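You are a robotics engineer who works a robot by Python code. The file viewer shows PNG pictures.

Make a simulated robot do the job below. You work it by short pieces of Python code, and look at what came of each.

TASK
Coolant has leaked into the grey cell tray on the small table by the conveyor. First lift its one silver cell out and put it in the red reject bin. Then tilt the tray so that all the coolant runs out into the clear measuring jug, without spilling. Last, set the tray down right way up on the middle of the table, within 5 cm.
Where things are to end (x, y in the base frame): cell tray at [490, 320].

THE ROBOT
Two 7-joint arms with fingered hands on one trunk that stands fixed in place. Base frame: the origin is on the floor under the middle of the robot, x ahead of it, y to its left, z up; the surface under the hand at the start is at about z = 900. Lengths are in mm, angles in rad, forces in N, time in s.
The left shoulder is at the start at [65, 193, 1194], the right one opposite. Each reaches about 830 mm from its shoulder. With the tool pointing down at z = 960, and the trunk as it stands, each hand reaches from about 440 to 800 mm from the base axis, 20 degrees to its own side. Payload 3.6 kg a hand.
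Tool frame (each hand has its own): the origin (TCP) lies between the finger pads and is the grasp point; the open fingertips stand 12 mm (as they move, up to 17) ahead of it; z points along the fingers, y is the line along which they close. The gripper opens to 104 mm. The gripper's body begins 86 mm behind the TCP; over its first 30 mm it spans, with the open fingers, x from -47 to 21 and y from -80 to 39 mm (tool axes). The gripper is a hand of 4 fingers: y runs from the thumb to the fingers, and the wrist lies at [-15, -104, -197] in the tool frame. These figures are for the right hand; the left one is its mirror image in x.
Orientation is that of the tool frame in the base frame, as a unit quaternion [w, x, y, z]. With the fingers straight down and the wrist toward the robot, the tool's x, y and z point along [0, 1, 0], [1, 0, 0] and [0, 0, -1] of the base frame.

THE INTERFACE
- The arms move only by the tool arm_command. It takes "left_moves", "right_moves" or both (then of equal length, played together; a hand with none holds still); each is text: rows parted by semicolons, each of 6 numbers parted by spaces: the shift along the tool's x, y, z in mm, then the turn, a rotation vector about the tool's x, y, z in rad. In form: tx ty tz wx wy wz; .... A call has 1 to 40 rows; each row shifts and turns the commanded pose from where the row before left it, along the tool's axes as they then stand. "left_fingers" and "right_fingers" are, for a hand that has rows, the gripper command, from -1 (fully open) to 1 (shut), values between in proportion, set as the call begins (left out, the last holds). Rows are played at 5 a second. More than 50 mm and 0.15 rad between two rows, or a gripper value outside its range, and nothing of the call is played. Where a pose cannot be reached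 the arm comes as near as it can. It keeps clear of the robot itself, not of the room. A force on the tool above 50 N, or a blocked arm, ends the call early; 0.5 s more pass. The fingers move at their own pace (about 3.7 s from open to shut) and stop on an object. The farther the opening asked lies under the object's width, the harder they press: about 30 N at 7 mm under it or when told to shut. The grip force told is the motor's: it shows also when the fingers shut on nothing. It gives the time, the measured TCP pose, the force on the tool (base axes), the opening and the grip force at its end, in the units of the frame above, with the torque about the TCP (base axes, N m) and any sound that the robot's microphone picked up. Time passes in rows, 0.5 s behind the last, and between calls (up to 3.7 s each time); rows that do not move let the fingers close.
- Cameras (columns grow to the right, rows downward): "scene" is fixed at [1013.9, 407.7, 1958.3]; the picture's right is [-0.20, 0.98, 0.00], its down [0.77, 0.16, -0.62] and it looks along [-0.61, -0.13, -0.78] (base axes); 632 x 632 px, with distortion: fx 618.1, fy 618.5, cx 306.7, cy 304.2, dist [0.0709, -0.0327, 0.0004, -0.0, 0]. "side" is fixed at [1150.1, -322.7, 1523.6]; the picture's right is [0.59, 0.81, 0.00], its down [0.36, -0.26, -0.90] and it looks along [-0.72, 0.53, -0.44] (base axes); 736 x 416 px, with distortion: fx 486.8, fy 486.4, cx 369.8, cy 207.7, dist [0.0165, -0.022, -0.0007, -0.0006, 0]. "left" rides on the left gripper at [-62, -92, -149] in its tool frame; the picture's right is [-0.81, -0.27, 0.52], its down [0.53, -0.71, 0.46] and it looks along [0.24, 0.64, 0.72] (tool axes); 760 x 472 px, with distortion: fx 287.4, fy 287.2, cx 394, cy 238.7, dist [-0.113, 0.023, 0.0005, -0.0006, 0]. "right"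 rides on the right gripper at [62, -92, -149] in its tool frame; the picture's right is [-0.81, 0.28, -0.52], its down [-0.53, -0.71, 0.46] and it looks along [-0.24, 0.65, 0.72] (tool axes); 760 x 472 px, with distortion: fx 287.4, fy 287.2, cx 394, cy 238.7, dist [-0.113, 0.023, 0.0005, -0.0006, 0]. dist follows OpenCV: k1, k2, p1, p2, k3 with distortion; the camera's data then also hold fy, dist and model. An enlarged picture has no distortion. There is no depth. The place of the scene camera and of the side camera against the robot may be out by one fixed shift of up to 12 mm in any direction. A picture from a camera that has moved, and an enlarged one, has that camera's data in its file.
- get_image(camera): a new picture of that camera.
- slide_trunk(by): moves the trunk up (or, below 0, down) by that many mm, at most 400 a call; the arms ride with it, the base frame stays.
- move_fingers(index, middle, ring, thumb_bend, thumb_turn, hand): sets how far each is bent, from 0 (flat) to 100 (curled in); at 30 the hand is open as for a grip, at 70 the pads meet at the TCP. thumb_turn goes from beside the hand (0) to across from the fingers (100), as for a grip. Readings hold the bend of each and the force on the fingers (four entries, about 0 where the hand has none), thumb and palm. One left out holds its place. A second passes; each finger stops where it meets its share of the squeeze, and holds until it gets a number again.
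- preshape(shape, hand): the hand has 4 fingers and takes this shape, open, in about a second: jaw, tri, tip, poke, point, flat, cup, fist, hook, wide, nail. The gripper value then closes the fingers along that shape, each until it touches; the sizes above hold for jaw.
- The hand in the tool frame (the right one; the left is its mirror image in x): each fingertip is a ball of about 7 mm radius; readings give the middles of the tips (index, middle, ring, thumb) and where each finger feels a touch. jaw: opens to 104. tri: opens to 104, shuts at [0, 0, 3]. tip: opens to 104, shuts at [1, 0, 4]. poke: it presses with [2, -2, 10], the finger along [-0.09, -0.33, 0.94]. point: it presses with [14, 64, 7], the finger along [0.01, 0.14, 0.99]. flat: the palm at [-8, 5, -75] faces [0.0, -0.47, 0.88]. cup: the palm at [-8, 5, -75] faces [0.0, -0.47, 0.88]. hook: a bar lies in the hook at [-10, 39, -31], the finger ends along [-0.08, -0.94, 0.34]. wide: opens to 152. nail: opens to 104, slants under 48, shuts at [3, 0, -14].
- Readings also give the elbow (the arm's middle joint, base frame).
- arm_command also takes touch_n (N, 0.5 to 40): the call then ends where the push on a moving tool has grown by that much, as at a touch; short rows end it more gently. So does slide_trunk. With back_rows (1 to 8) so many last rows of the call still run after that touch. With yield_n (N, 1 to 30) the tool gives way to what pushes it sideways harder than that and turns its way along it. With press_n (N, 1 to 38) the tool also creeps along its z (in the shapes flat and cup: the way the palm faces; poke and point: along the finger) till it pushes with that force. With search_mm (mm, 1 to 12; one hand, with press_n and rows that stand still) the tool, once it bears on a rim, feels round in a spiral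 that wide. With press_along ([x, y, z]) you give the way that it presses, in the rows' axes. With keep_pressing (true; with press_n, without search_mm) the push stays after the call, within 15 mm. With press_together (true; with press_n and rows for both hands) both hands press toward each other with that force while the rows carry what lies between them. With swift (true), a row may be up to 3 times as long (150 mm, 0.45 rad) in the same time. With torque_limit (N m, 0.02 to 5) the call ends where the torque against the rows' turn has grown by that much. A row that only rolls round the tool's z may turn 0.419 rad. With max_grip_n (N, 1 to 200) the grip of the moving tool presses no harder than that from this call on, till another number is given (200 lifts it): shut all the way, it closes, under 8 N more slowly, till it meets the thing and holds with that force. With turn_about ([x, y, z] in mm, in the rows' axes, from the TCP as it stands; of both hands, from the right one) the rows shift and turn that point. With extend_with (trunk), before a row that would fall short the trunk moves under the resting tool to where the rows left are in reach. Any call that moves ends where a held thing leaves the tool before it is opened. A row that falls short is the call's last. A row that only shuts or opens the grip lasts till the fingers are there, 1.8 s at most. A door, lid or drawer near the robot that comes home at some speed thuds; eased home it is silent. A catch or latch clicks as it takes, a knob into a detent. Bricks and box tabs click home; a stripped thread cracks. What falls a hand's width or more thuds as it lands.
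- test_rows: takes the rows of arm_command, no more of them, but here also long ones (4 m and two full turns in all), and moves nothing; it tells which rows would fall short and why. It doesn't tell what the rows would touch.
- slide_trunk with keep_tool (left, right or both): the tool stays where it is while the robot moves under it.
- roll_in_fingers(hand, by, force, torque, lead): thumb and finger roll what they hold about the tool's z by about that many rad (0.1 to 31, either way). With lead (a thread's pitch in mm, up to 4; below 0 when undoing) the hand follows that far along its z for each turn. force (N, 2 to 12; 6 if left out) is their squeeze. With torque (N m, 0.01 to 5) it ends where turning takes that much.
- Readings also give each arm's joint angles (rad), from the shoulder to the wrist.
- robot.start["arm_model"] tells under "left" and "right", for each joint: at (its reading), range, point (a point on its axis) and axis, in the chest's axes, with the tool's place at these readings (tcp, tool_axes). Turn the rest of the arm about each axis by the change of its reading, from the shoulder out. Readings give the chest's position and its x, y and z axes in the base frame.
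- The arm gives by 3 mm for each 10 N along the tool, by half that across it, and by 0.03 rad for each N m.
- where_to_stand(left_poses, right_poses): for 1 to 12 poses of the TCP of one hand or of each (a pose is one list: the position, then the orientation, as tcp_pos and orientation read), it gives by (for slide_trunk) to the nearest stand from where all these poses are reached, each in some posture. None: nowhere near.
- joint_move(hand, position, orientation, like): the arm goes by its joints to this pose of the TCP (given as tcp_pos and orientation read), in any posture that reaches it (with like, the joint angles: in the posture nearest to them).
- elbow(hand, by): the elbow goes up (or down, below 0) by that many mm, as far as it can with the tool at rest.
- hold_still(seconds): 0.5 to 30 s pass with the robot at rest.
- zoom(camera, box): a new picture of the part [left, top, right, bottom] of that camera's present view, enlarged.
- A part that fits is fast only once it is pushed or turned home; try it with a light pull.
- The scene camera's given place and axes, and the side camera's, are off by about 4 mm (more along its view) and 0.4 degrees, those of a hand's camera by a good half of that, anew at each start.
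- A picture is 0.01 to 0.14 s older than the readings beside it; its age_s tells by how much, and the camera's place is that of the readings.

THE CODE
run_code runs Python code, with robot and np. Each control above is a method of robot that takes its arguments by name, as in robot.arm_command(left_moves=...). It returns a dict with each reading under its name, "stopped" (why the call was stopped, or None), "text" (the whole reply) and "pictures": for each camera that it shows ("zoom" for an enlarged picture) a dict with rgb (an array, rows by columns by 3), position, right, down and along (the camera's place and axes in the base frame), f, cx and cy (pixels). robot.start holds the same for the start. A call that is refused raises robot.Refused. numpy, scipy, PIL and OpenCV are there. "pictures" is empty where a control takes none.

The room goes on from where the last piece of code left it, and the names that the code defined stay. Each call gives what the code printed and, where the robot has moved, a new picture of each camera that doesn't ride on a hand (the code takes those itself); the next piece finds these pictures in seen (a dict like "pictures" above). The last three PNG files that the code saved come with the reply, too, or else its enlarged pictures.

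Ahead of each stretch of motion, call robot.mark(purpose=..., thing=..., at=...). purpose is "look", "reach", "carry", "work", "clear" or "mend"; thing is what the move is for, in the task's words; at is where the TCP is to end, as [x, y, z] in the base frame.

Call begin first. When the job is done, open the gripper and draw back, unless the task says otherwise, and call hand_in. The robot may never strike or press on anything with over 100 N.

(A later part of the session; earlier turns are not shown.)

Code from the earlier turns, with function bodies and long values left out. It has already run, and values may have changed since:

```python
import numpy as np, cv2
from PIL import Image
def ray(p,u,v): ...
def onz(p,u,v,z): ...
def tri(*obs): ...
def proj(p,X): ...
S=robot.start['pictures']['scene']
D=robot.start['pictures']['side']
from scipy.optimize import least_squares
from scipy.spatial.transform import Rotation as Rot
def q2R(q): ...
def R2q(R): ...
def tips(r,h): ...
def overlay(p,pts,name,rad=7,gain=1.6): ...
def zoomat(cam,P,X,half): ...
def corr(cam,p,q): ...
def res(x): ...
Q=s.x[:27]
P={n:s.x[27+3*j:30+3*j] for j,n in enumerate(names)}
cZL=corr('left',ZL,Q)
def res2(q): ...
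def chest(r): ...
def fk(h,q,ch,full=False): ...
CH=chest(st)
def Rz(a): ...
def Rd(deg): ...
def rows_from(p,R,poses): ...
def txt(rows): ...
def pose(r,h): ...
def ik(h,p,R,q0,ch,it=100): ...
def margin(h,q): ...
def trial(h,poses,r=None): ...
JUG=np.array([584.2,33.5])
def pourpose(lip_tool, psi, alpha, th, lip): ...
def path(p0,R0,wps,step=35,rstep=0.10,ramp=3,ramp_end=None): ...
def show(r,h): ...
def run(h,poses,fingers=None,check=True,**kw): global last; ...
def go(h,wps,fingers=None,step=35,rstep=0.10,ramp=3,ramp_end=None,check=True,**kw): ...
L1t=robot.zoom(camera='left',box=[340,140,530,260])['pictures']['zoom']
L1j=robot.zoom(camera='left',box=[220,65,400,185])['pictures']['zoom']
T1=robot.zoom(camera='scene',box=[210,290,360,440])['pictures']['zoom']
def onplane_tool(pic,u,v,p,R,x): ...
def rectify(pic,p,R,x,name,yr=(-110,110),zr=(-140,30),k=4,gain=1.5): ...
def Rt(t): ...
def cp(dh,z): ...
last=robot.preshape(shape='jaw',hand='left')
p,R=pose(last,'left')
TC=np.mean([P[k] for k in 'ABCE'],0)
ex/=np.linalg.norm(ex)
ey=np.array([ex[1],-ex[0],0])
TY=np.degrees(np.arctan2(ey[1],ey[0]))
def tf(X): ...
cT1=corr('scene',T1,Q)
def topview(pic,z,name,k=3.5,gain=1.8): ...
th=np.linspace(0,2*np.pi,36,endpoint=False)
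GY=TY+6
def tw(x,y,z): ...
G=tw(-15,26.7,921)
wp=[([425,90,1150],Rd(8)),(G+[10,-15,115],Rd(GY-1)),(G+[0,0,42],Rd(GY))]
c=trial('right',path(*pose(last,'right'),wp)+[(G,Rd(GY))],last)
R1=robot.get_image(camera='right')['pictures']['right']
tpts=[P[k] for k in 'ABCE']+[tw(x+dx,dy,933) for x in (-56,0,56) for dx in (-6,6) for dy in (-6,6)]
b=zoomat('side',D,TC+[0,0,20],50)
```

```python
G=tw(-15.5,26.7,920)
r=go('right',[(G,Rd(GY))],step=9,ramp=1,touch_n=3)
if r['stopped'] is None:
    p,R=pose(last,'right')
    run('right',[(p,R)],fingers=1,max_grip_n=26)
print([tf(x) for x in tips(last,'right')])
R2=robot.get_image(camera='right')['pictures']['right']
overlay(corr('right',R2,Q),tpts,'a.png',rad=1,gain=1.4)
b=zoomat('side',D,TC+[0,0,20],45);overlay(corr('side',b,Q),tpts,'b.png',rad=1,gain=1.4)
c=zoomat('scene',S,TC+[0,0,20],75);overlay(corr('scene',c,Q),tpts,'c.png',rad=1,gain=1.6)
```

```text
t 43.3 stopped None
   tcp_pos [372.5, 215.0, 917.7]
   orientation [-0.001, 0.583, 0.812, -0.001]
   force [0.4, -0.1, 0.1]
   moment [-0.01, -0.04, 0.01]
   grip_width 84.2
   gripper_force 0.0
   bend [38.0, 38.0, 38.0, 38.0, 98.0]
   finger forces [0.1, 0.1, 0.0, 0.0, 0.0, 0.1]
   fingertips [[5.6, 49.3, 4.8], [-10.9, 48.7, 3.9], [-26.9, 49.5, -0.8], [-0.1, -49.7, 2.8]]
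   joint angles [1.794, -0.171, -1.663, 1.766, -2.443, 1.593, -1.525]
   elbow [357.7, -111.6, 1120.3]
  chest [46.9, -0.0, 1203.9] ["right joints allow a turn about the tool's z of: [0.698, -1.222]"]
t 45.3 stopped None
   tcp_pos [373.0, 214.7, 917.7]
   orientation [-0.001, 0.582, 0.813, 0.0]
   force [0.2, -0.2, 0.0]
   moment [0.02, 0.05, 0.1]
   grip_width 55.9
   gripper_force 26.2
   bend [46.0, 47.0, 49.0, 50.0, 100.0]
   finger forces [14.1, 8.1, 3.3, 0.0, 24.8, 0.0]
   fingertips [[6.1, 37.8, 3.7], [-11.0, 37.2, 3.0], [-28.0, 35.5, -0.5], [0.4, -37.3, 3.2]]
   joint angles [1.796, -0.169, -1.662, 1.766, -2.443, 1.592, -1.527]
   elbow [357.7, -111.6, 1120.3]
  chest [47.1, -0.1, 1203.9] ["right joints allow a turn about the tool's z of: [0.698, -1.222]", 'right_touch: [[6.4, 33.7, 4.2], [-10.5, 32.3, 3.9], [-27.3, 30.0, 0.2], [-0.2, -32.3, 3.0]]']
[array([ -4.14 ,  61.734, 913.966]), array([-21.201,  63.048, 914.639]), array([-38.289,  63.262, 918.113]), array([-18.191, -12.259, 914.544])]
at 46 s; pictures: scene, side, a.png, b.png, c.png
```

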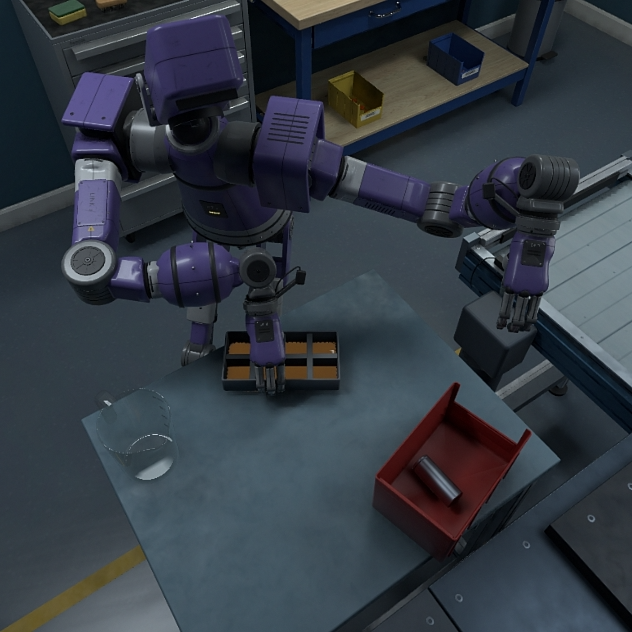

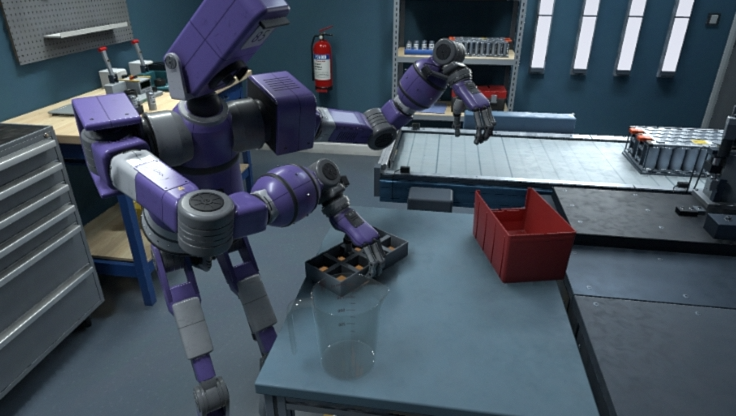

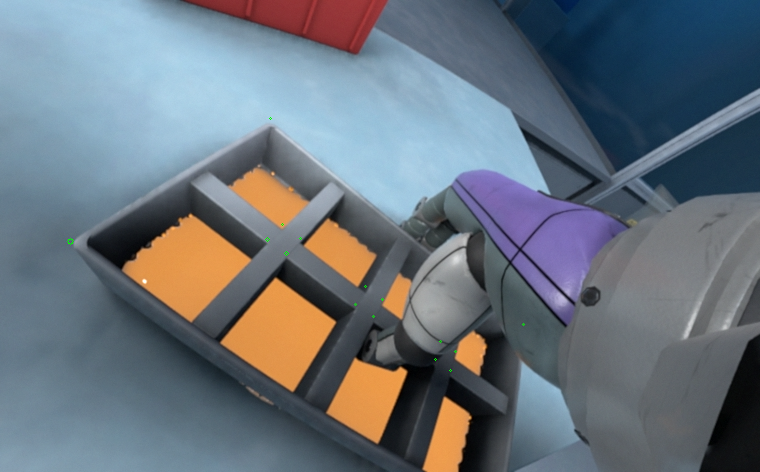

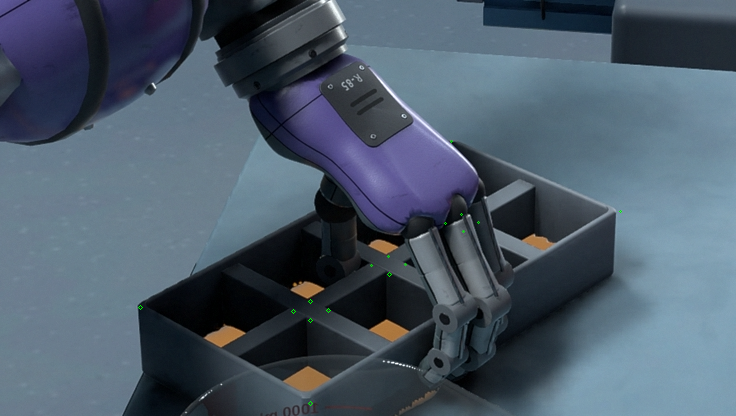

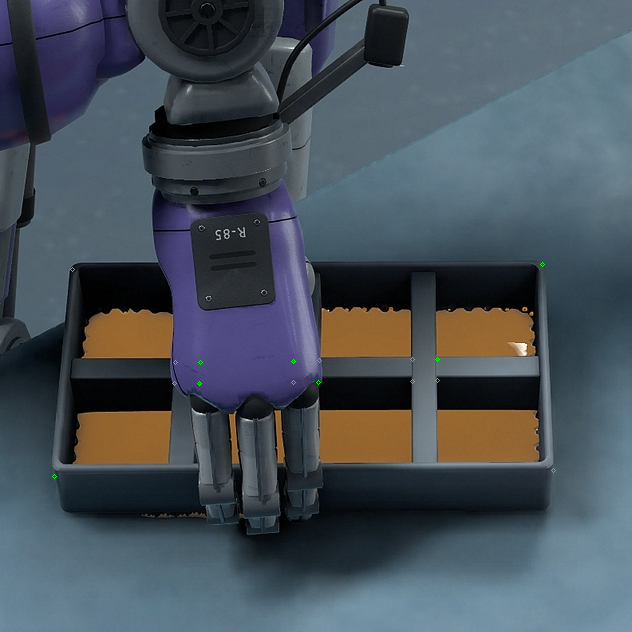

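```python
a=robot.zoom(camera='right',box=[200,330,400,455])
b=robot.zoom(camera='side',box=[325,255,405,300])
c=robot.zoom(camera='scene',box=[215,345,285,415])
```

```text
at 46 s; pictures: 154_zoom.png, 155_zoom.png, 156_zoom.png
```

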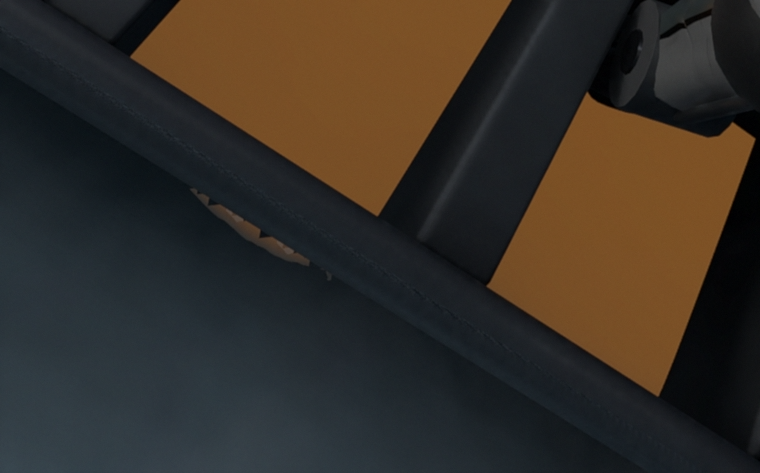

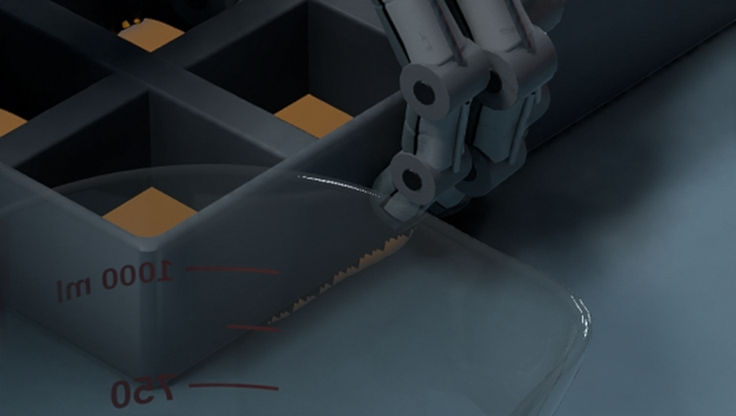

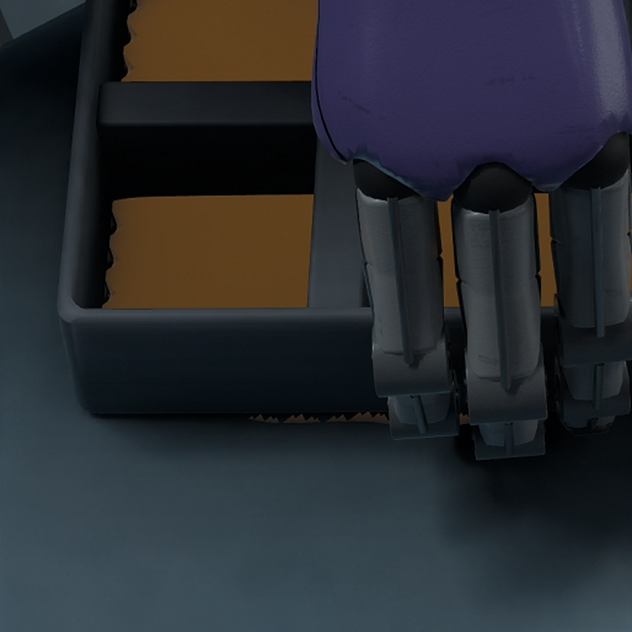

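```python
Gp,GR=pose(last,'right')
H0=robot.zoom(camera='right',box=[60,110,540,408])['pictures']['zoom']
robot.mark(purpose='carry',thing='grey cell tray',at=[570,135,1090])
pp=path(Gp,GR,[(Gp+[1,0,16],GR)],step=5,ramp=2)
run('right',pp+[pp[-1]]*4)
H1=robot.zoom(camera='right',box=[60,110,540,408])['pictures']['zoom']
b=zoomat('side',D,TC+[0,0,20],45)
```

```text
t 47.7 stopped None
   tcp_pos [374.8, 214.7, 934.4]
   orientation [0.001, 0.583, 0.813, -0.001]
   force [0.5, 0.1, -2.0]
   moment [-0.04, -0.08, -0.02]
   grip_width 52.3
   gripper_force 25.6
   bend [46.0, 48.0, 50.0, 53.0, 99.0]
   finger forces [16.0, 9.1, 3.1, 0.0, 28.2, 0.1]
   fingertips [[5.6, 38.0, 3.9], [-11.3, 36.3, 4.2], [-28.5, 33.5, -0.4], [3.0, -37.0, 3.5]]
   joint angles [1.824, -0.169, -1.632, 1.778, -2.412, 1.616, -1.536]
   elbow [360.7, -112.1, 1131.6]
  chest [47.1, -0.0, 1203.9] ["right joints allow a turn about the tool's z of: [0.698, -1.222]", 'right_touch: [[5.6, 34.2, 3.9], [-10.8, 31.4, 4.3], [-26.9, 29.2, -0.1], [0.7, -33.4, 1.9]]']
at 48 s; pictures: scene, side, 157_zoom.png, 160_zoom.png, 161_zoom.png
```

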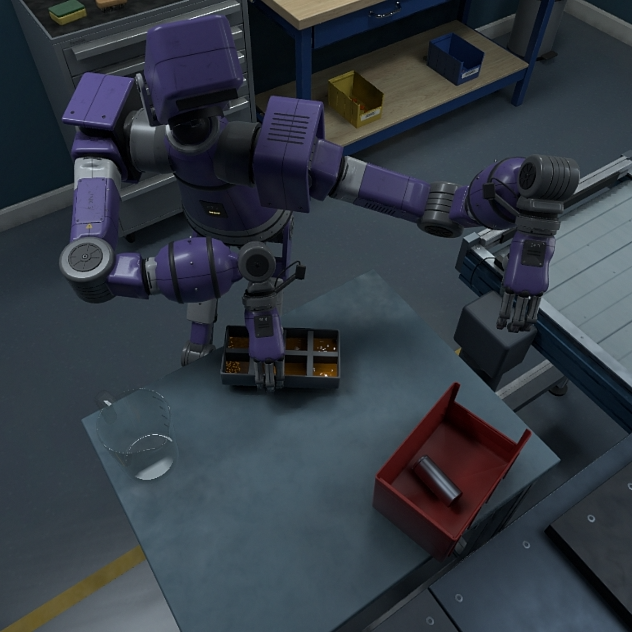

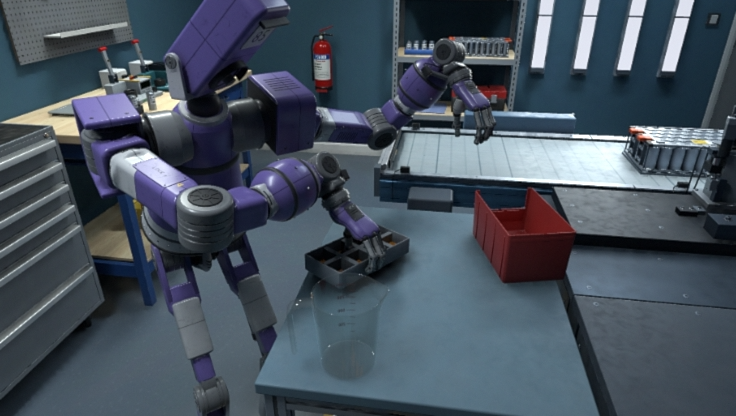

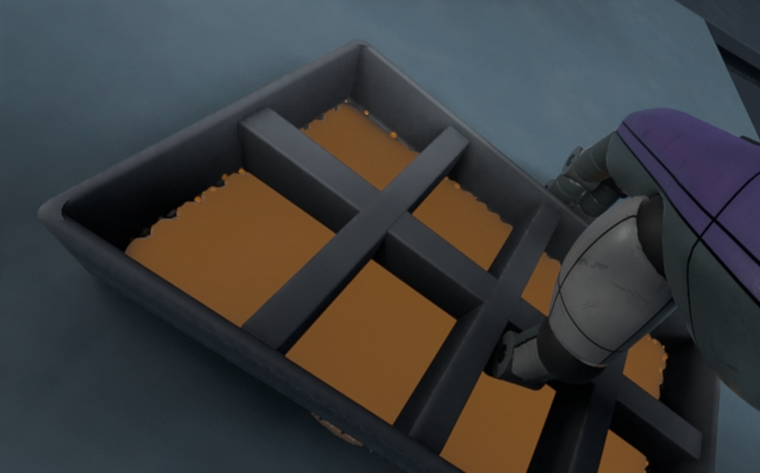

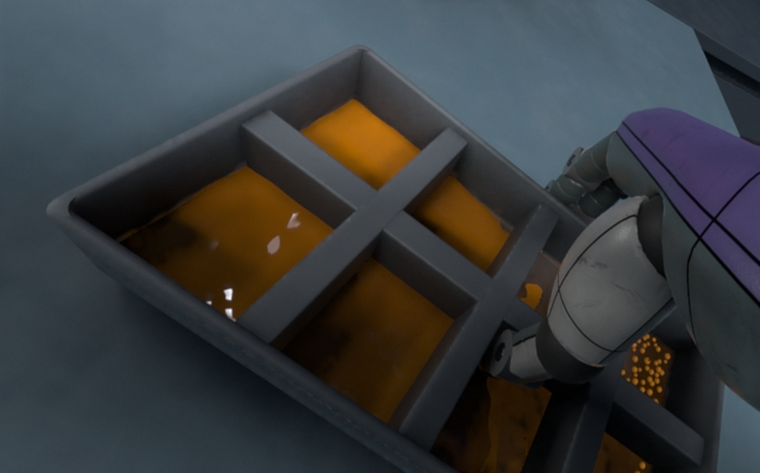

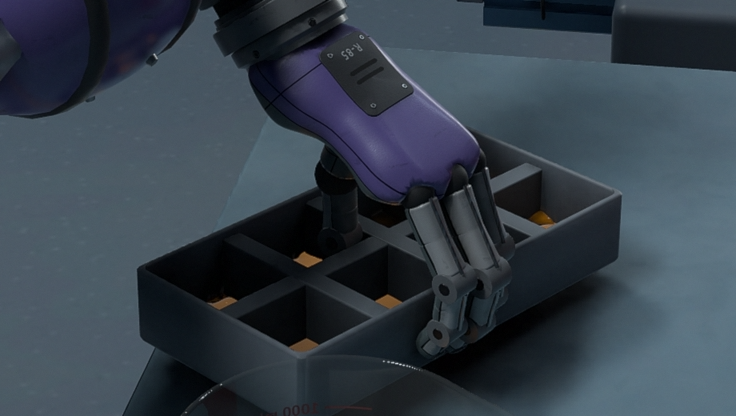

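```python
mp=np.array([(112,-6),(112,6),(62,55.5),(50,55.5),(62,-6),(62,6),(50,6),(50,-6),(62,-55.5),(50,-55.5),(6,55.5),(-6,55.5),(6,-6),(6,6),(-6,6),(-6,-6)],float)
mp=np.hstack([mp,np.full((len(mp),1),4.0)])   # tray frame: x along, y across, z down from the rim
u0=np.array([(240,123),(268,108),(450,125),(469,142),(361,209),(384,190),(407,210),(385,232),(243,327),(274,350),(543,202),(561,218),(484,300),(498,279),(520,296),(506,319)],float)
u1=np.array([(240,125),(268,110),(448,127),(467,144),(356,209),(378,191),(403,210),(382,230),(238,320),(269,343),(541,204),(559,219),(479,300),(494,279),(516,297),(502,319)],float)
def fit_tray(pic,p,R,uv,m=None):
    m=mp if m is None else m;pc=corr('right',pic,Q)
    f=lambda x:(proj(pc,(m@Rot.from_rotvec(x[3:]).as_matrix().T+x[:3])@R.T+p)-uv).ravel()
    s=least_squares(f,[15,-27,-19,0,0,0.1],loss='soft_l1');return s.x,np.sqrt(np.mean(s.fun**2))
x0_,e=fit_tray(H0,Gp,GR,u0);print(x0_[:3],np.degrees(x0_[3:]),e)
x1_,e=fit_tray(H1,*pose(last,'right'),u1);print(x1_[:3],np.degrees(x1_[3:]),e)
last=robot.hold_still(seconds=2.5);show(last,'right')
H2=robot.zoom(camera='right',box=[60,110,540,408])['pictures']['zoom']
def blend(a,b,name):
    g=lambda p:np.clip(p['rgb'][...,2].astype(float)*2.2,0,255).astype(np.uint8)
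    Image.fromarray(np.stack([g(a),g(b),g(b)],2)).save(name)
blend(H1,H2,'a.png');Image.fromarray(np.clip(H2['rgb']*1.6,0,255).astype(np.uint8)).save('b.png')
b=zoomat('side',D,TC+[0,0,20],45);Image.fromarray(b['rgb']).save('c.png')
```

```text
[ 15.752 -24.882 -16.88 ] [ 0.164 -0.926  7.654] 1.4816103737269244
[ 18.739 -24.613 -16.05 ] [ 1.05  -2.777  8.776] 1.49192959269506
t 54.7 stopped None
   tcp_pos [374.8, 214.7, 934.3]
   orientation [0.001, 0.583, 0.813, -0.001]
   force [0.0, -1.4, -2.4]
   moment [-0.05, -0.04, -0.03]
   grip_width 51.6
   gripper_force 25.9
   bend [46.0, 48.0, 50.0, 55.0, 99.0]
   finger forces [15.9, 9.2, 3.3, 0.0, 28.4, 0.0]
   fingertips [[5.8, 38.3, 3.1], [-11.3, 36.3, 4.2], [-26.4, 34.6, -0.2], [3.0, -37.0, 3.5]]
   joint angles [1.824, -0.169, -1.632, 1.778, -2.412, 1.614, -1.536]
   elbow [360.7, -112.1, 1131.6]
  chest [47.1, -0.0, 1203.9] ['right_touch: [[6.2, 34.8, 4.3], [-10.6, 31.2, 3.9], [-26.8, 29.1, -0.3], [0.7, -33.1, 2.5]]']
at 56 s; pictures: scene, side, a.png, b.png, c.png
```

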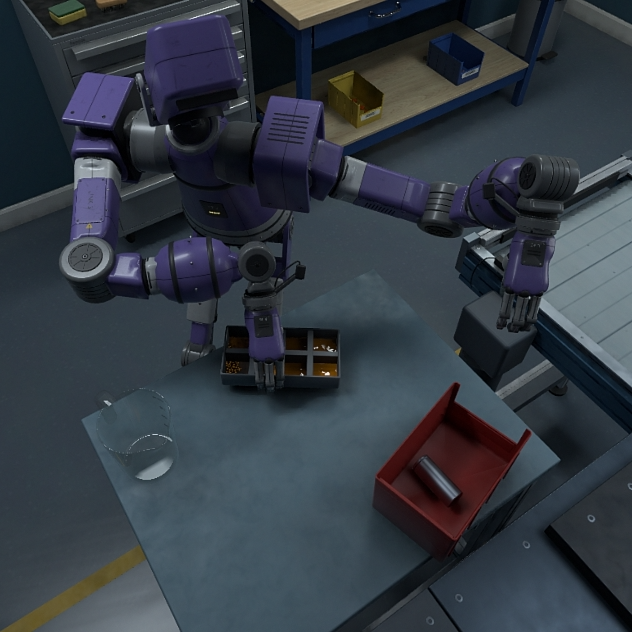

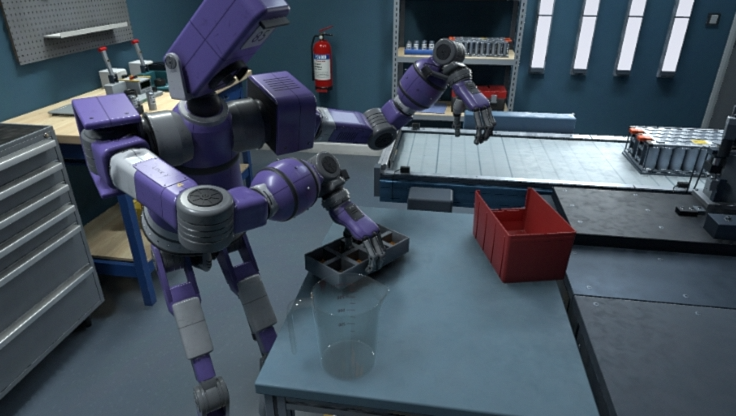

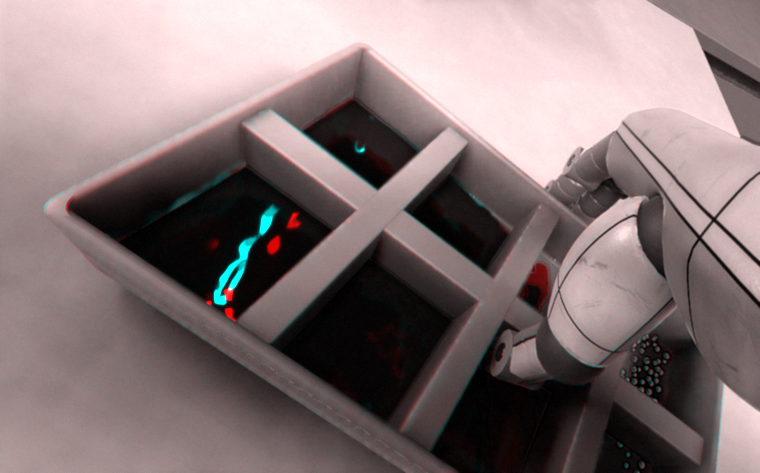

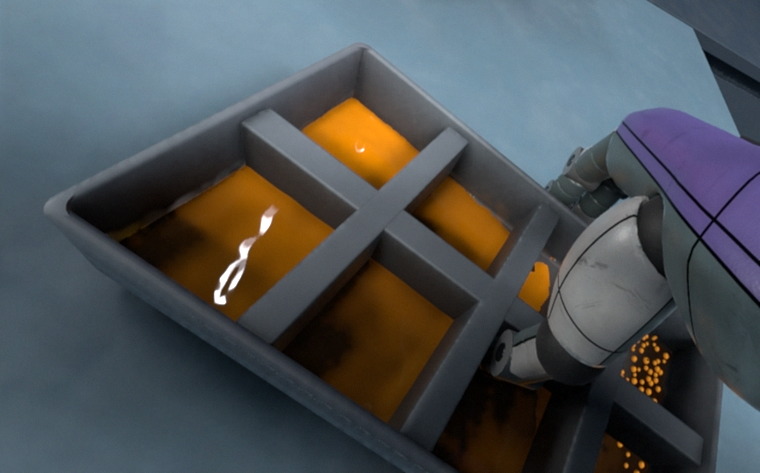

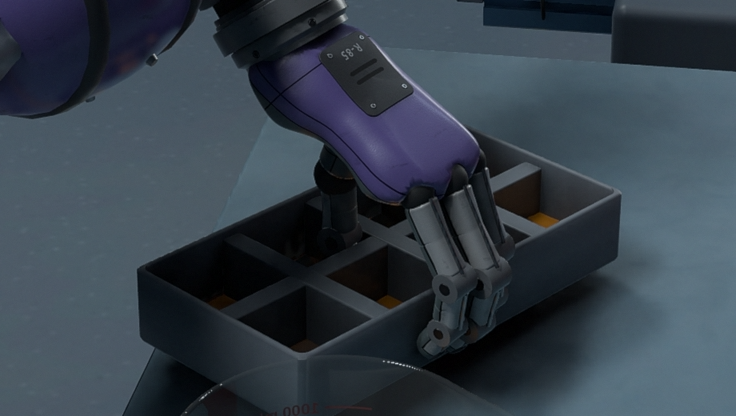

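```python
Tp=np.array([18.5,-25.5,-18]);TR=Rot.from_rotvec(np.radians([0.9,-1.9,8.0])).as_matrix()
def tray_world(r=None):
    p,R=pose(r or last,'right');return p+R@Tp,R@TR
def tool_from_tray(c,Rw):
    R=Rw@TR.T;return c-R@Tp,R
box=np.array([(sx*114.5,sy*58,z) for z in (0,39) for sx,sy in ((-1,-1),(-1,1),(1,1),(1,-1))])
def tray_overlay(cam,name,half,extra=None):
    c,Rw=tray_world();pic=zoomat(cam,S if cam=='scene' else D,c if extra is None else extra,half);overlay(corr(cam,pic,Q),box@Rw.T+c,name,rad=1.2,gain=1.5);return pic
tray_overlay('scene','a.png',75);tray_overlay('side','b.png',45)
LIP=np.array([-113,56.5,0])
def pour_tray(psi,alpha,th,z,back=6):
    da=np.radians(psi-90+alpha);d=np.array([np.cos(da),np.sin(da),0])
    Rw=Rot.from_rotvec(np.cross([0,0,1],d)*np.radians(th)).as_matrix()@Rd(psi)
    return np.array([*JUG,z])-d*back-Rw@LIP,Rw
an=np.radians(np.arange(0,360,3.));rr=60+13*np.clip(1-np.abs((np.degrees(an)-62+180)%360-180)/35,0,1)**1.3
RIM=np.stack([JUG[0]+rr*np.cos(an),JUG[1]+rr*np.sin(an),an*0+1044],1)
JP=np.vstack([RIM-[0,0,k] for k in range(0,140,10)])
def clear(c,Rw):
    q=(JP-c)@Rw-[0,0,19.5];return np.linalg.norm(np.maximum(np.abs(q)-[115,58.5,19.5],0),axis=1).min()
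for th in (7,15,20,25,30,40,50,60,75,90,105,115):
    print(th,[z for z in range(1040,1110) if clear(*pour_tray(-18,42,th,z))>=12][0],end='; ')
print()
c0,Rw0=tray_world();print(c0)
for al in (38,45):
  for psi in (-10,-18,-25,-32):
    ps=[tool_from_tray(c0+[25,-5,90],Rd(8))]+[tool_from_tray(*pour_tray(psi,al,th,z)) for th,z in ((7,1095),(20,1085),(40,1070),(60,1062),(80,1060),(95,1060),(105,1060),(115,1060),(125,1060))]
    print(al,psi,trial('right',ps,last)[:150])
    q=last['right_joint angles']
    for i,(p,R) in enumerate(ps):
        q,e=ik('right',np.array(p,float),R,q,chest(last))
        if i in (1,3,8): print('   ',q,round(e,3),fk('right',q,CH,True)[2][[3,5]].round().tolist(),np.round(p))
```

```text
7 1091; 15 1086; 20 1083; 25 1080; 30 1077; 40 1071; 50 1065; 60 1059; 75 1049; 90 1040; 105 1040; 115 1040; 
[344.705 224.092 952.26 ]
38 -10 every row is in reach
    [ 2.04  -0.021 -1.287  1.308 -2.188  1.576 -1.817] 0.0 [[376.0, -158.0, 1208.0], [472.0, 104.0, 1286.0]] [ 570.  142. 1089.]
    [ 1.874  0.151 -1.003  1.32  -1.928  1.387 -1.844] 0.001 [[376.0, -215.0, 1164.0], [529.0, -4.0, 1289.0]] [ 576.  132. 1117.]
    [ 1.471  0.157 -0.404  0.889 -1.138  1.26  -2.205] 0.0 [[343.0, -230.0, 1055.0], [624.0, -182.0, 1103.0]] [ 627.   36. 1154.]
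38 -18 every row is in reach
    [ 2.054 -0.082 -1.296  1.195 -2.225  1.611 -1.739] 0.0 [[373.0, -139.0, 1212.0], [483.0, 119.0, 1286.0]] [ 585.  143. 1089.]
    [ 1.877  0.139 -1.013  1.327 -2.02   1.397 -1.696] 0.001 [[377.0, -211.0, 1165.0], [525.0, 4.0, 1289.0]] [ 589.  132. 1117.]
    [ 1.349  0.208 -0.381  1.14  -1.232  1.083 -2.075] 0.0 [[322.0, -246.0, 1024.0], [594.0, -186.0, 1103.0]] [ 626.   30. 1154.]
38 -25 every row is in reach
    [ 2.068 -0.139 -1.303  1.079 -2.25   1.634 -1.68 ] 0.0 [[370.0, -121.0, 1216.0], [494.0, 130.0, 1286.0]] [ 599.  142. 1089.]
    [ 1.886  0.128 -1.029  1.327 -2.091  1.412 -1.568] 0.001 [[377.0, -207.0, 1167.0], [521.0, 12.0, 1289.0]] [ 601.  131. 1117.]
    [ 1.266  0.252 -0.388  1.317 -1.322  0.927 -1.961] 0.0 [[305.0, -260.0, 1005.0], [567.0, -185.0, 1103.0]] [ 626.   25. 1154.]
38 -32 every row is in reach
    [ 2.084 -0.2   -1.309  0.947 -2.273  1.651 -1.63 ] 0.0 [[364.0, -103.0, 1221.0], [507.0, 140.0, 1286.0]] [ 612.  140. 1089.]
    [ 1.899  0.115 -1.05   1.318 -2.154  1.431 -1.445] 0.0 [[377.0, -203.0, 1171.0], [520.0, 19.0, 1289.0]] [ 613.  128. 1117.]
    [ 1.205  0.311 -0.43   1.471 -1.427  0.758 -1.825] 0.0 [[290.0, -277.0, 994.0], [541.0, -182.0, 1103.0]] [ 624.   20. 1154.]
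45 -10 right hand would fall short: row 9, 10 (row 9: the arm is stretched; short by 6.0 mm and 0.035 rad; the last pose is in reach with the trunk moved by 
    [ 2.043 -0.026 -1.287  1.295 -2.177  1.582 -1.828] 0.0 [[376.0, -156.0, 1209.0], [474.0, 105.0, 1286.0]] [ 569.  142. 1088.]
    [ 1.904  0.102 -1.002  1.205 -1.876  1.441 -1.91 ] 0.001 [[378.0, -200.0, 1173.0], [545.0, 4.0, 1293.0]] [ 575.  133. 1114.]
    [ 1.832 -0.016 -0.435  0.115 -1.131  1.582 -2.445] 0.013 [[376.0, -175.0, 1161.0], [661.0, -169.0, 1110.0]] [ 634.   49. 1149.]
45 -18 every row is in reach
    [ 2.057 -0.088 -1.295  1.18  -2.213  1.616 -1.75 ] 0.0 [[373.0, -137.0, 1213.0], [485.0, 119.0, 1286.0]] [ 584.  143. 1088.]
    [ 1.903  0.093 -1.005  1.214 -1.961  1.444 -1.768] 0.001 [[378.0, -197.0, 1173.0], [541.0, 9.0, 1293.0]] [ 589.  133. 1114.]
    [ 1.535  0.121 -0.393  0.77  -1.199  1.329 -2.136] 0.0 [[353.0, -219.0, 1073.0], [637.0, -178.0, 1110.0]] [ 636.   42. 1149.]
45 -25 every row is in reach
    [ 2.071 -0.145 -1.301  1.064 -2.239  1.638 -1.692] 0.0 [[369.0, -120.0, 1217.0], [496.0, 131.0, 1286.0]] [ 598.  142. 1088.]
    [ 1.907  0.084 -1.014  1.216 -2.029  1.45  -1.644] 0.001 [[378.0, -194.0, 1174.0], [538.0, 15.0, 1293.0]] [ 601.  132. 1114.]
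    [ 1.415  0.174 -0.376  1.021 -1.269  1.173 -2.004] 0.0 [[335.0, -236.0, 1041.0], [611.0, -183.0, 1110.0]] [ 636.   36. 1149.]
45 -32 every row is in reach
    [ 2.087 -0.206 -1.307  0.93  -2.262  1.654 -1.642] 0.0 [[364.0, -101.0, 1221.0], [509.0, 141.0, 1286.0]] [ 611.  140. 1088.]
    [ 1.915  0.075 -1.029  1.21  -2.089  1.461 -1.523] 0.0 [[378.0, -191.0, 1176.0], [537.0, 21.0, 1293.0]] [ 613.  129. 1114.]
    [ 1.324  0.223 -0.381  1.217 -1.349  1.022 -1.882] 0.0 [[317.0, -251.0, 1018.0], [584.0, -185.0, 1110.0]] [ 636.   29. 1149.]
at 61 s; pictures: scene, side, a.png, b.png
```

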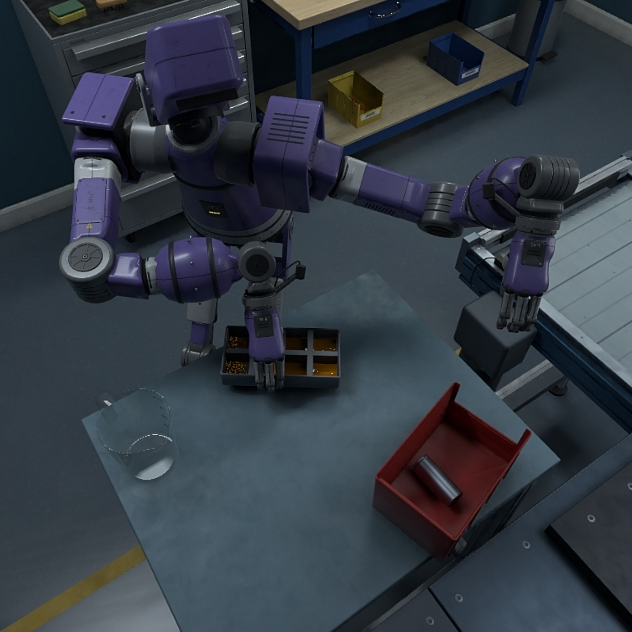

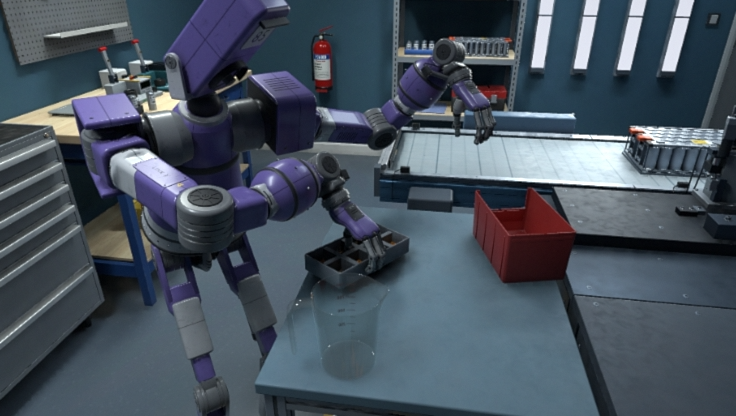

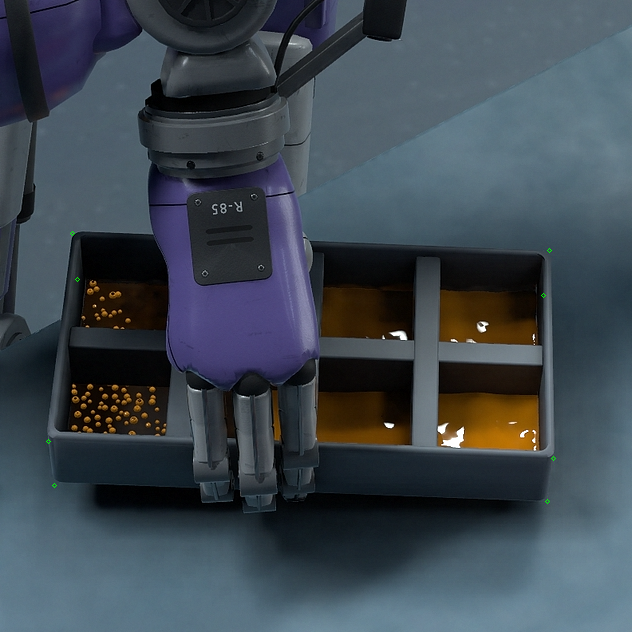

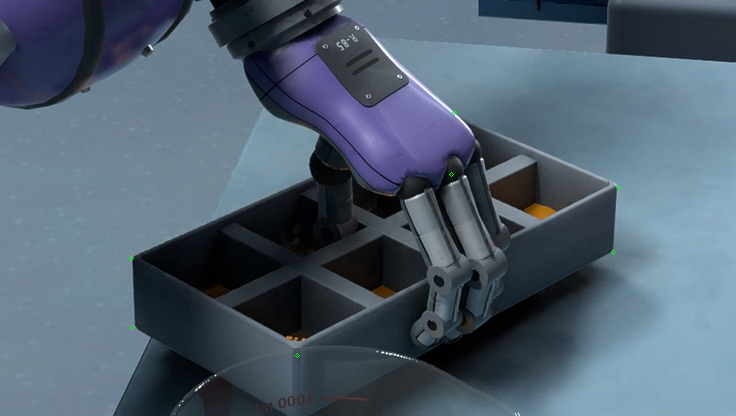

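```python
Tp=np.array([18.5,-26.3,-18.5])
PSI,AL=-18,40
c0,Rw0=tray_world()
cE,RE=pour_tray(PSI,AL,7,1096);print(cE)
wps=[tool_from_tray(c0+[25,-3,70],pour_tray(7,AL,2,0)[1]),tool_from_tray(np.array([440,205,1095.]),pour_tray(-4,AL,5,0)[1]),tool_from_tray(cE,RE)]
pp=path(*pose(last,'right'),wps,step=17,rstep=0.04,ramp=6);print(len(pp))
print([round(clear(p+R@Tp,R@TR)) for p,R in pp])
assert min(clear(p+R@Tp,R@TR) for p,R in pp)>12
robot.mark(purpose='carry',thing='grey cell tray',at=pp[-1][0].round().tolist())
run('right',pp)
JC=np.array([*JUG,1060])
pa=tray_overlay('scene','a.png',110,JC+[-20,70,10]);pb=tray_overlay('side','b.png',75,JC+[-10,40,10])
H3=robot.zoom(camera='right',box=[60,110,540,408])['pictures']['zoom'];blend(H2,H3,'c.png')
```

```text
[ 563.48   163.143 1110.975]
24
[123, 122, 121, 119, 116, 112, 106, 100, 92, 84, 75, 65, 55, 44, 32, 21, 12, 12, 14, 15, 16, 17, 17, 17]
Traceback (most recent call last):
  File "code30", line 9, in <module>
    assert min(clear(p+R@Tp,R@TR) for p,R in pp)>12
           ^^^^^^^^^^^^^^^^^^^^^^^^^^^^^^^^^^^^^^^^
AssertionError
at 61 s; pictures: none, as the robot has not moved
```

```python
wps=[tool_from_tray(c0+[22,-3,75],pour_tray(7,AL,2,0)[1]),tool_from_tray(np.array([435,207,1110.]),pour_tray(-4,AL,5,0)[1]),tool_from_tray(cE,RE)]
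pp=path(*pose(last,'right'),wps,step=16,rstep=0.04,ramp=6);print(len(pp))
print([round(clear(p+R@Tp,R@TR)) for p,R in pp])
assert min(clear(p+R@Tp,R@TR) for p,R in pp)>12
robot.mark(purpose='carry',thing='grey cell tray',at=pp[-1][0].round().tolist())
run('right',pp)
JC=np.array([*JUG,1060])
pa=tray_overlay('scene','a.png',110,JC+[-20,70,10]);pb=tray_overlay('side','b.png',75,JC+[-10,40,10])
H3=robot.zoom(camera='right',box=[60,110,540,408])['pictures']['zoom'];blend(H2,H3,'c.png')
```

```text
26
[123, 123, 122, 121, 118, 115, 111, 106, 101, 94, 87, 80, 72, 64, 55, 45, 34, 23, 15, 14, 15, 16, 16, 17, 17, 17]
t 67.4 stopped None
   tcp_pos [584.2, 141.5, 1086.4]
   orientation [-0.061, 0.765, 0.64, 0.039]
   force [0.4, 0.2, -2.3]
   moment [0.0, -0.06, 0.0]
   grip_width 50.8
   gripper_force 25.7
   bend [47.0, 48.0, 50.0, 55.0, 99.0]
   finger forces [16.0, 9.3, 3.2, 0.1, 28.4, 0.1]
   fingertips [[5.8, 38.3, 3.1], [-11.3, 36.3, 4.2], [-28.7, 33.4, -0.2], [3.0, -37.0, 3.5]]
   joint angles [2.241, -0.051, -1.578, 1.206, -1.946, 1.436, -1.634]
   elbow [369.6, -148.1, 1261.6]
  chest [47.2, -0.1, 1203.7] ["right joints allow a turn about the tool's z of: [0.524, -1.047]", 'right_touch: [[5.7, 33.5, 3.2], [-10.5, 30.9, 3.7], [-26.9, 29.0, -0.6], [1.0, -33.1, 2.8]]']
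at 68 s; pictures: scene, side, a.png, b.png, c.png
```

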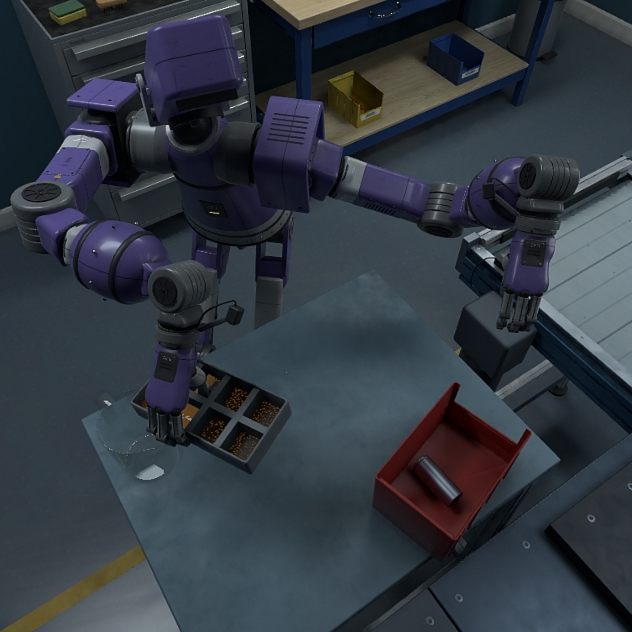

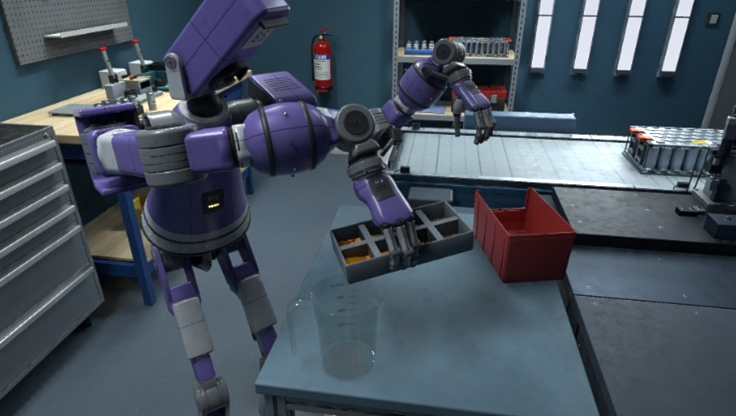

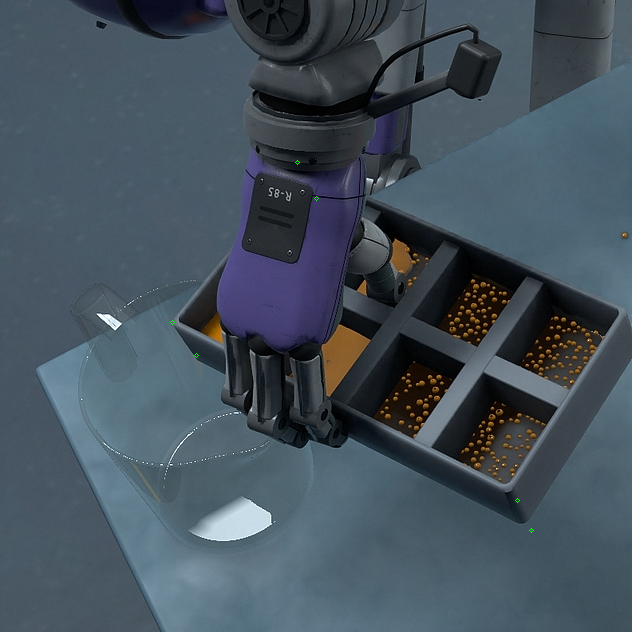

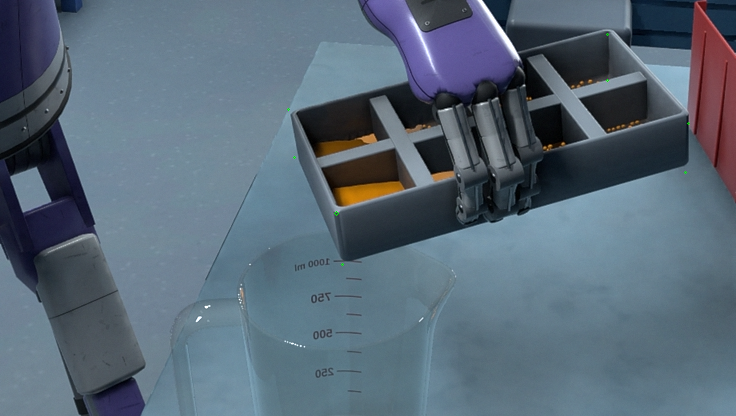

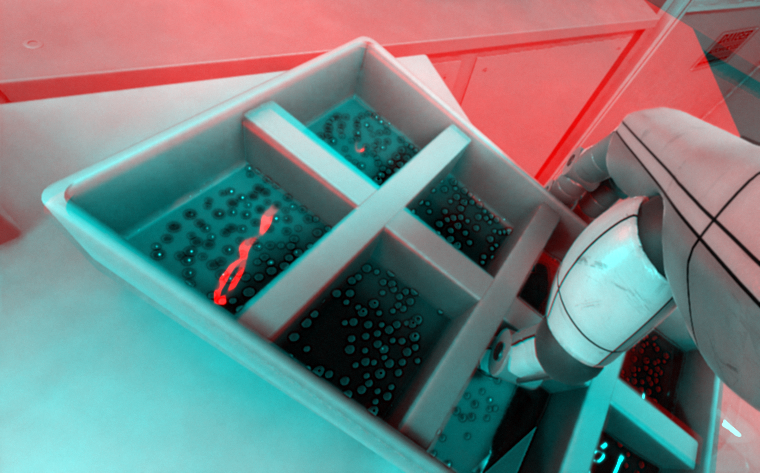

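```python
def fit_fixed(obs):
    p,R=pose(last,'right')
    def f(x):
        W=(box@Rot.from_rotvec(x[3:]).as_matrix().T+x[:3])@R.T+p
        return np.concatenate([proj(corr(cam,pic,Q),W[i])[0]-[u,v] for cam,pic,i,u,v in obs])
    s=least_squares(f,np.concatenate([Tp,Rot.from_matrix(TR).as_rotvec()]));print(s.x[:3],np.degrees(s.x[3:]),s.fun.round(1))
    return s.x[:3],Rot.from_rotvec(s.x[3:]).as_matrix()
Tp,TR=fit_fixed([('scene',pa,1,176,320),('scene',pa,2,511,488),('scene',pa,6,525,522),('side',pb,0,291,111),('side',pb,1,335,212),('side',pb,5,344,261),('side',pb,2,690,115),('side',pb,6,687,164),('side',pb,3,609,29)])
c,Rw=tray_world();print('lip',c+Rw@LIP,'tilt',np.degrees(np.arccos(-Rw[2,2])),clear(c,Rw))
a=robot.zoom(camera='scene',box=[200,290,370,460])
b=robot.zoom(camera='side',box=[270,260,470,390])
l=robot.get_image(camera='left')['pictures']['left'];print(proj(l,JC))
c=zoomat('left',l,np.array([480,130,1000]),75)
```

```text
[ 18.803 -27.747 -20.539] [-1.097  0.186  8.692] [-0.8 -1.8  1.2  4.1  3.   3.9 -2.2  0.9 -1.7 -0.6 -1.6  1.6 -2.7 -3.1
  0.6 -1.3 -0.8 -1.4]
lip [ 577.394   37.732 1092.801] tilt 8.140862924930238 12.18558278101182
[[ 836.398 -217.352]]
at 73 s; pictures: 184_zoom.png, 185_zoom.png, 187_zoom.png
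```

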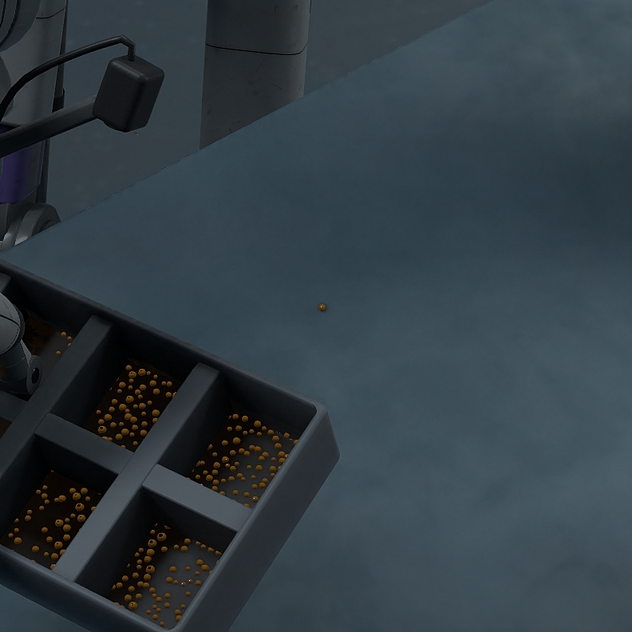

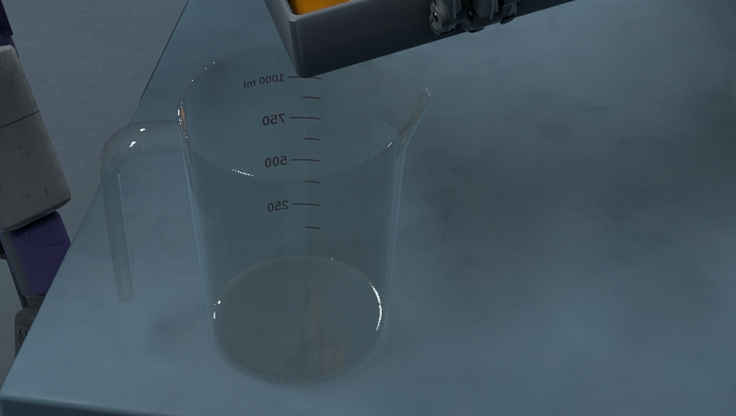

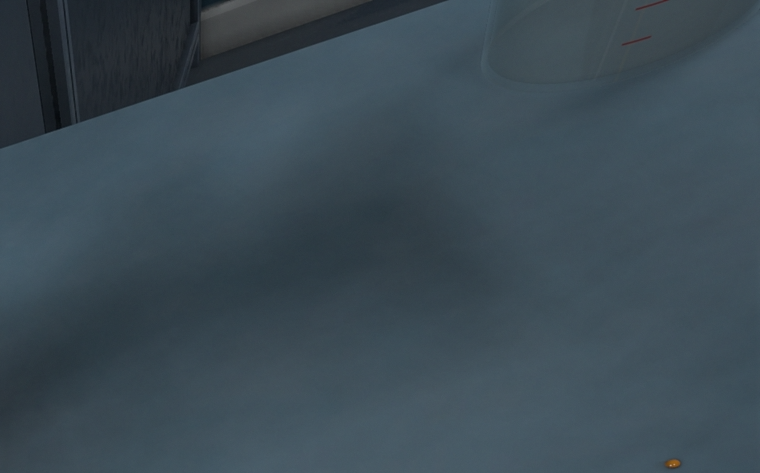

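```python
def lipz(th): return np.interp(th,[7,15,20,30,40,50,60,75,90,130],[1094,1089,1085,1079,1073,1067,1062,1058,1056,1056])
def pour_rows(th0,ths,nb=8):
    p,R=pose(last,'right');p0,R0=tool_from_tray(*pour_tray(PSI,AL,th0,lipz(th0)))
    dp=p-p0;dr=Rot.from_matrix(R@R0.T).as_rotvec();out=[];print('offset',dp,np.degrees(dr))
    for i,th in enumerate(ths):
        k=max(0,1-(i+1)/nb);pi,Ri=tool_from_tray(*pour_tray(PSI,AL,th,lipz(th)))
        out.append((pi+k*dp,Rot.from_rotvec(k*dr).as_matrix()@Ri))
    return out
ths=8+np.cumsum([0.5,0.8,1,1,1,1,1,0.9,0.8,0.7]+[0.6]*19);print(ths[-1])
pp=pour_rows(8,ths);TH=ths[-1]
robot.mark(purpose='work',thing='coolant from the cell tray into the measuring jug',at=tool_from_tray(*pour_tray(PSI,AL,110,1056))[0].round().tolist())
run('right',pp)
pb=tray_overlay('side','b.png',85,JC+[0,20,-20]);pa=tray_overlay('scene','a.png',110,JC+[-20,50,0])
c,Rw=tray_world();print('lip',c+Rw@LIP,'tilt',np.degrees(np.arccos(-Rw[2,2])),clear(c,Rw))
```

```text
28.100000000000005
offset [-2.116 -1.356  0.973] [ 0.697 -2.912 -1.147]
t 79.3 stopped None
   tcp_pos [589.8, 141.1, 1106.1]
   orientation [-0.237, 0.738, 0.629, 0.067]
   force [-0.1, 0.5, -1.9]
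   moment [0.0, -0.07, 0.01]
   grip_width 50.8
   gripper_force 25.9
   bend [47.0, 48.0, 50.0, 55.0, 99.0]
   finger forces [15.9, 9.9, 4.4, 0.0, 29.3, 0.1]
   fingertips [[5.3, 37.8, 4.5], [-11.3, 36.3, 4.2], [-27.1, 33.4, -0.1], [1.3, -36.7, 3.1]]
   joint angles [2.154, 0.077, -1.407, 1.173, -1.775, 1.312, -1.728]
   elbow [374.1, -187.8, 1240.0]
  chest [47.2, -0.0, 1203.7] ["right joints allow a turn about the tool's z of: [0.698, -0.873]", 'right_touch: [[5.6, 34.1, 3.4], [-10.8, 30.9, 4.2], [-26.7, 27.9, 0.4], [1.0, -32.9, 3.1]]']
lip [ 584.229   40.021 1081.458] tilt 27.987789427564785 15.590238272056103
at 80 s; pictures: scene, side, b.png, a.png
```

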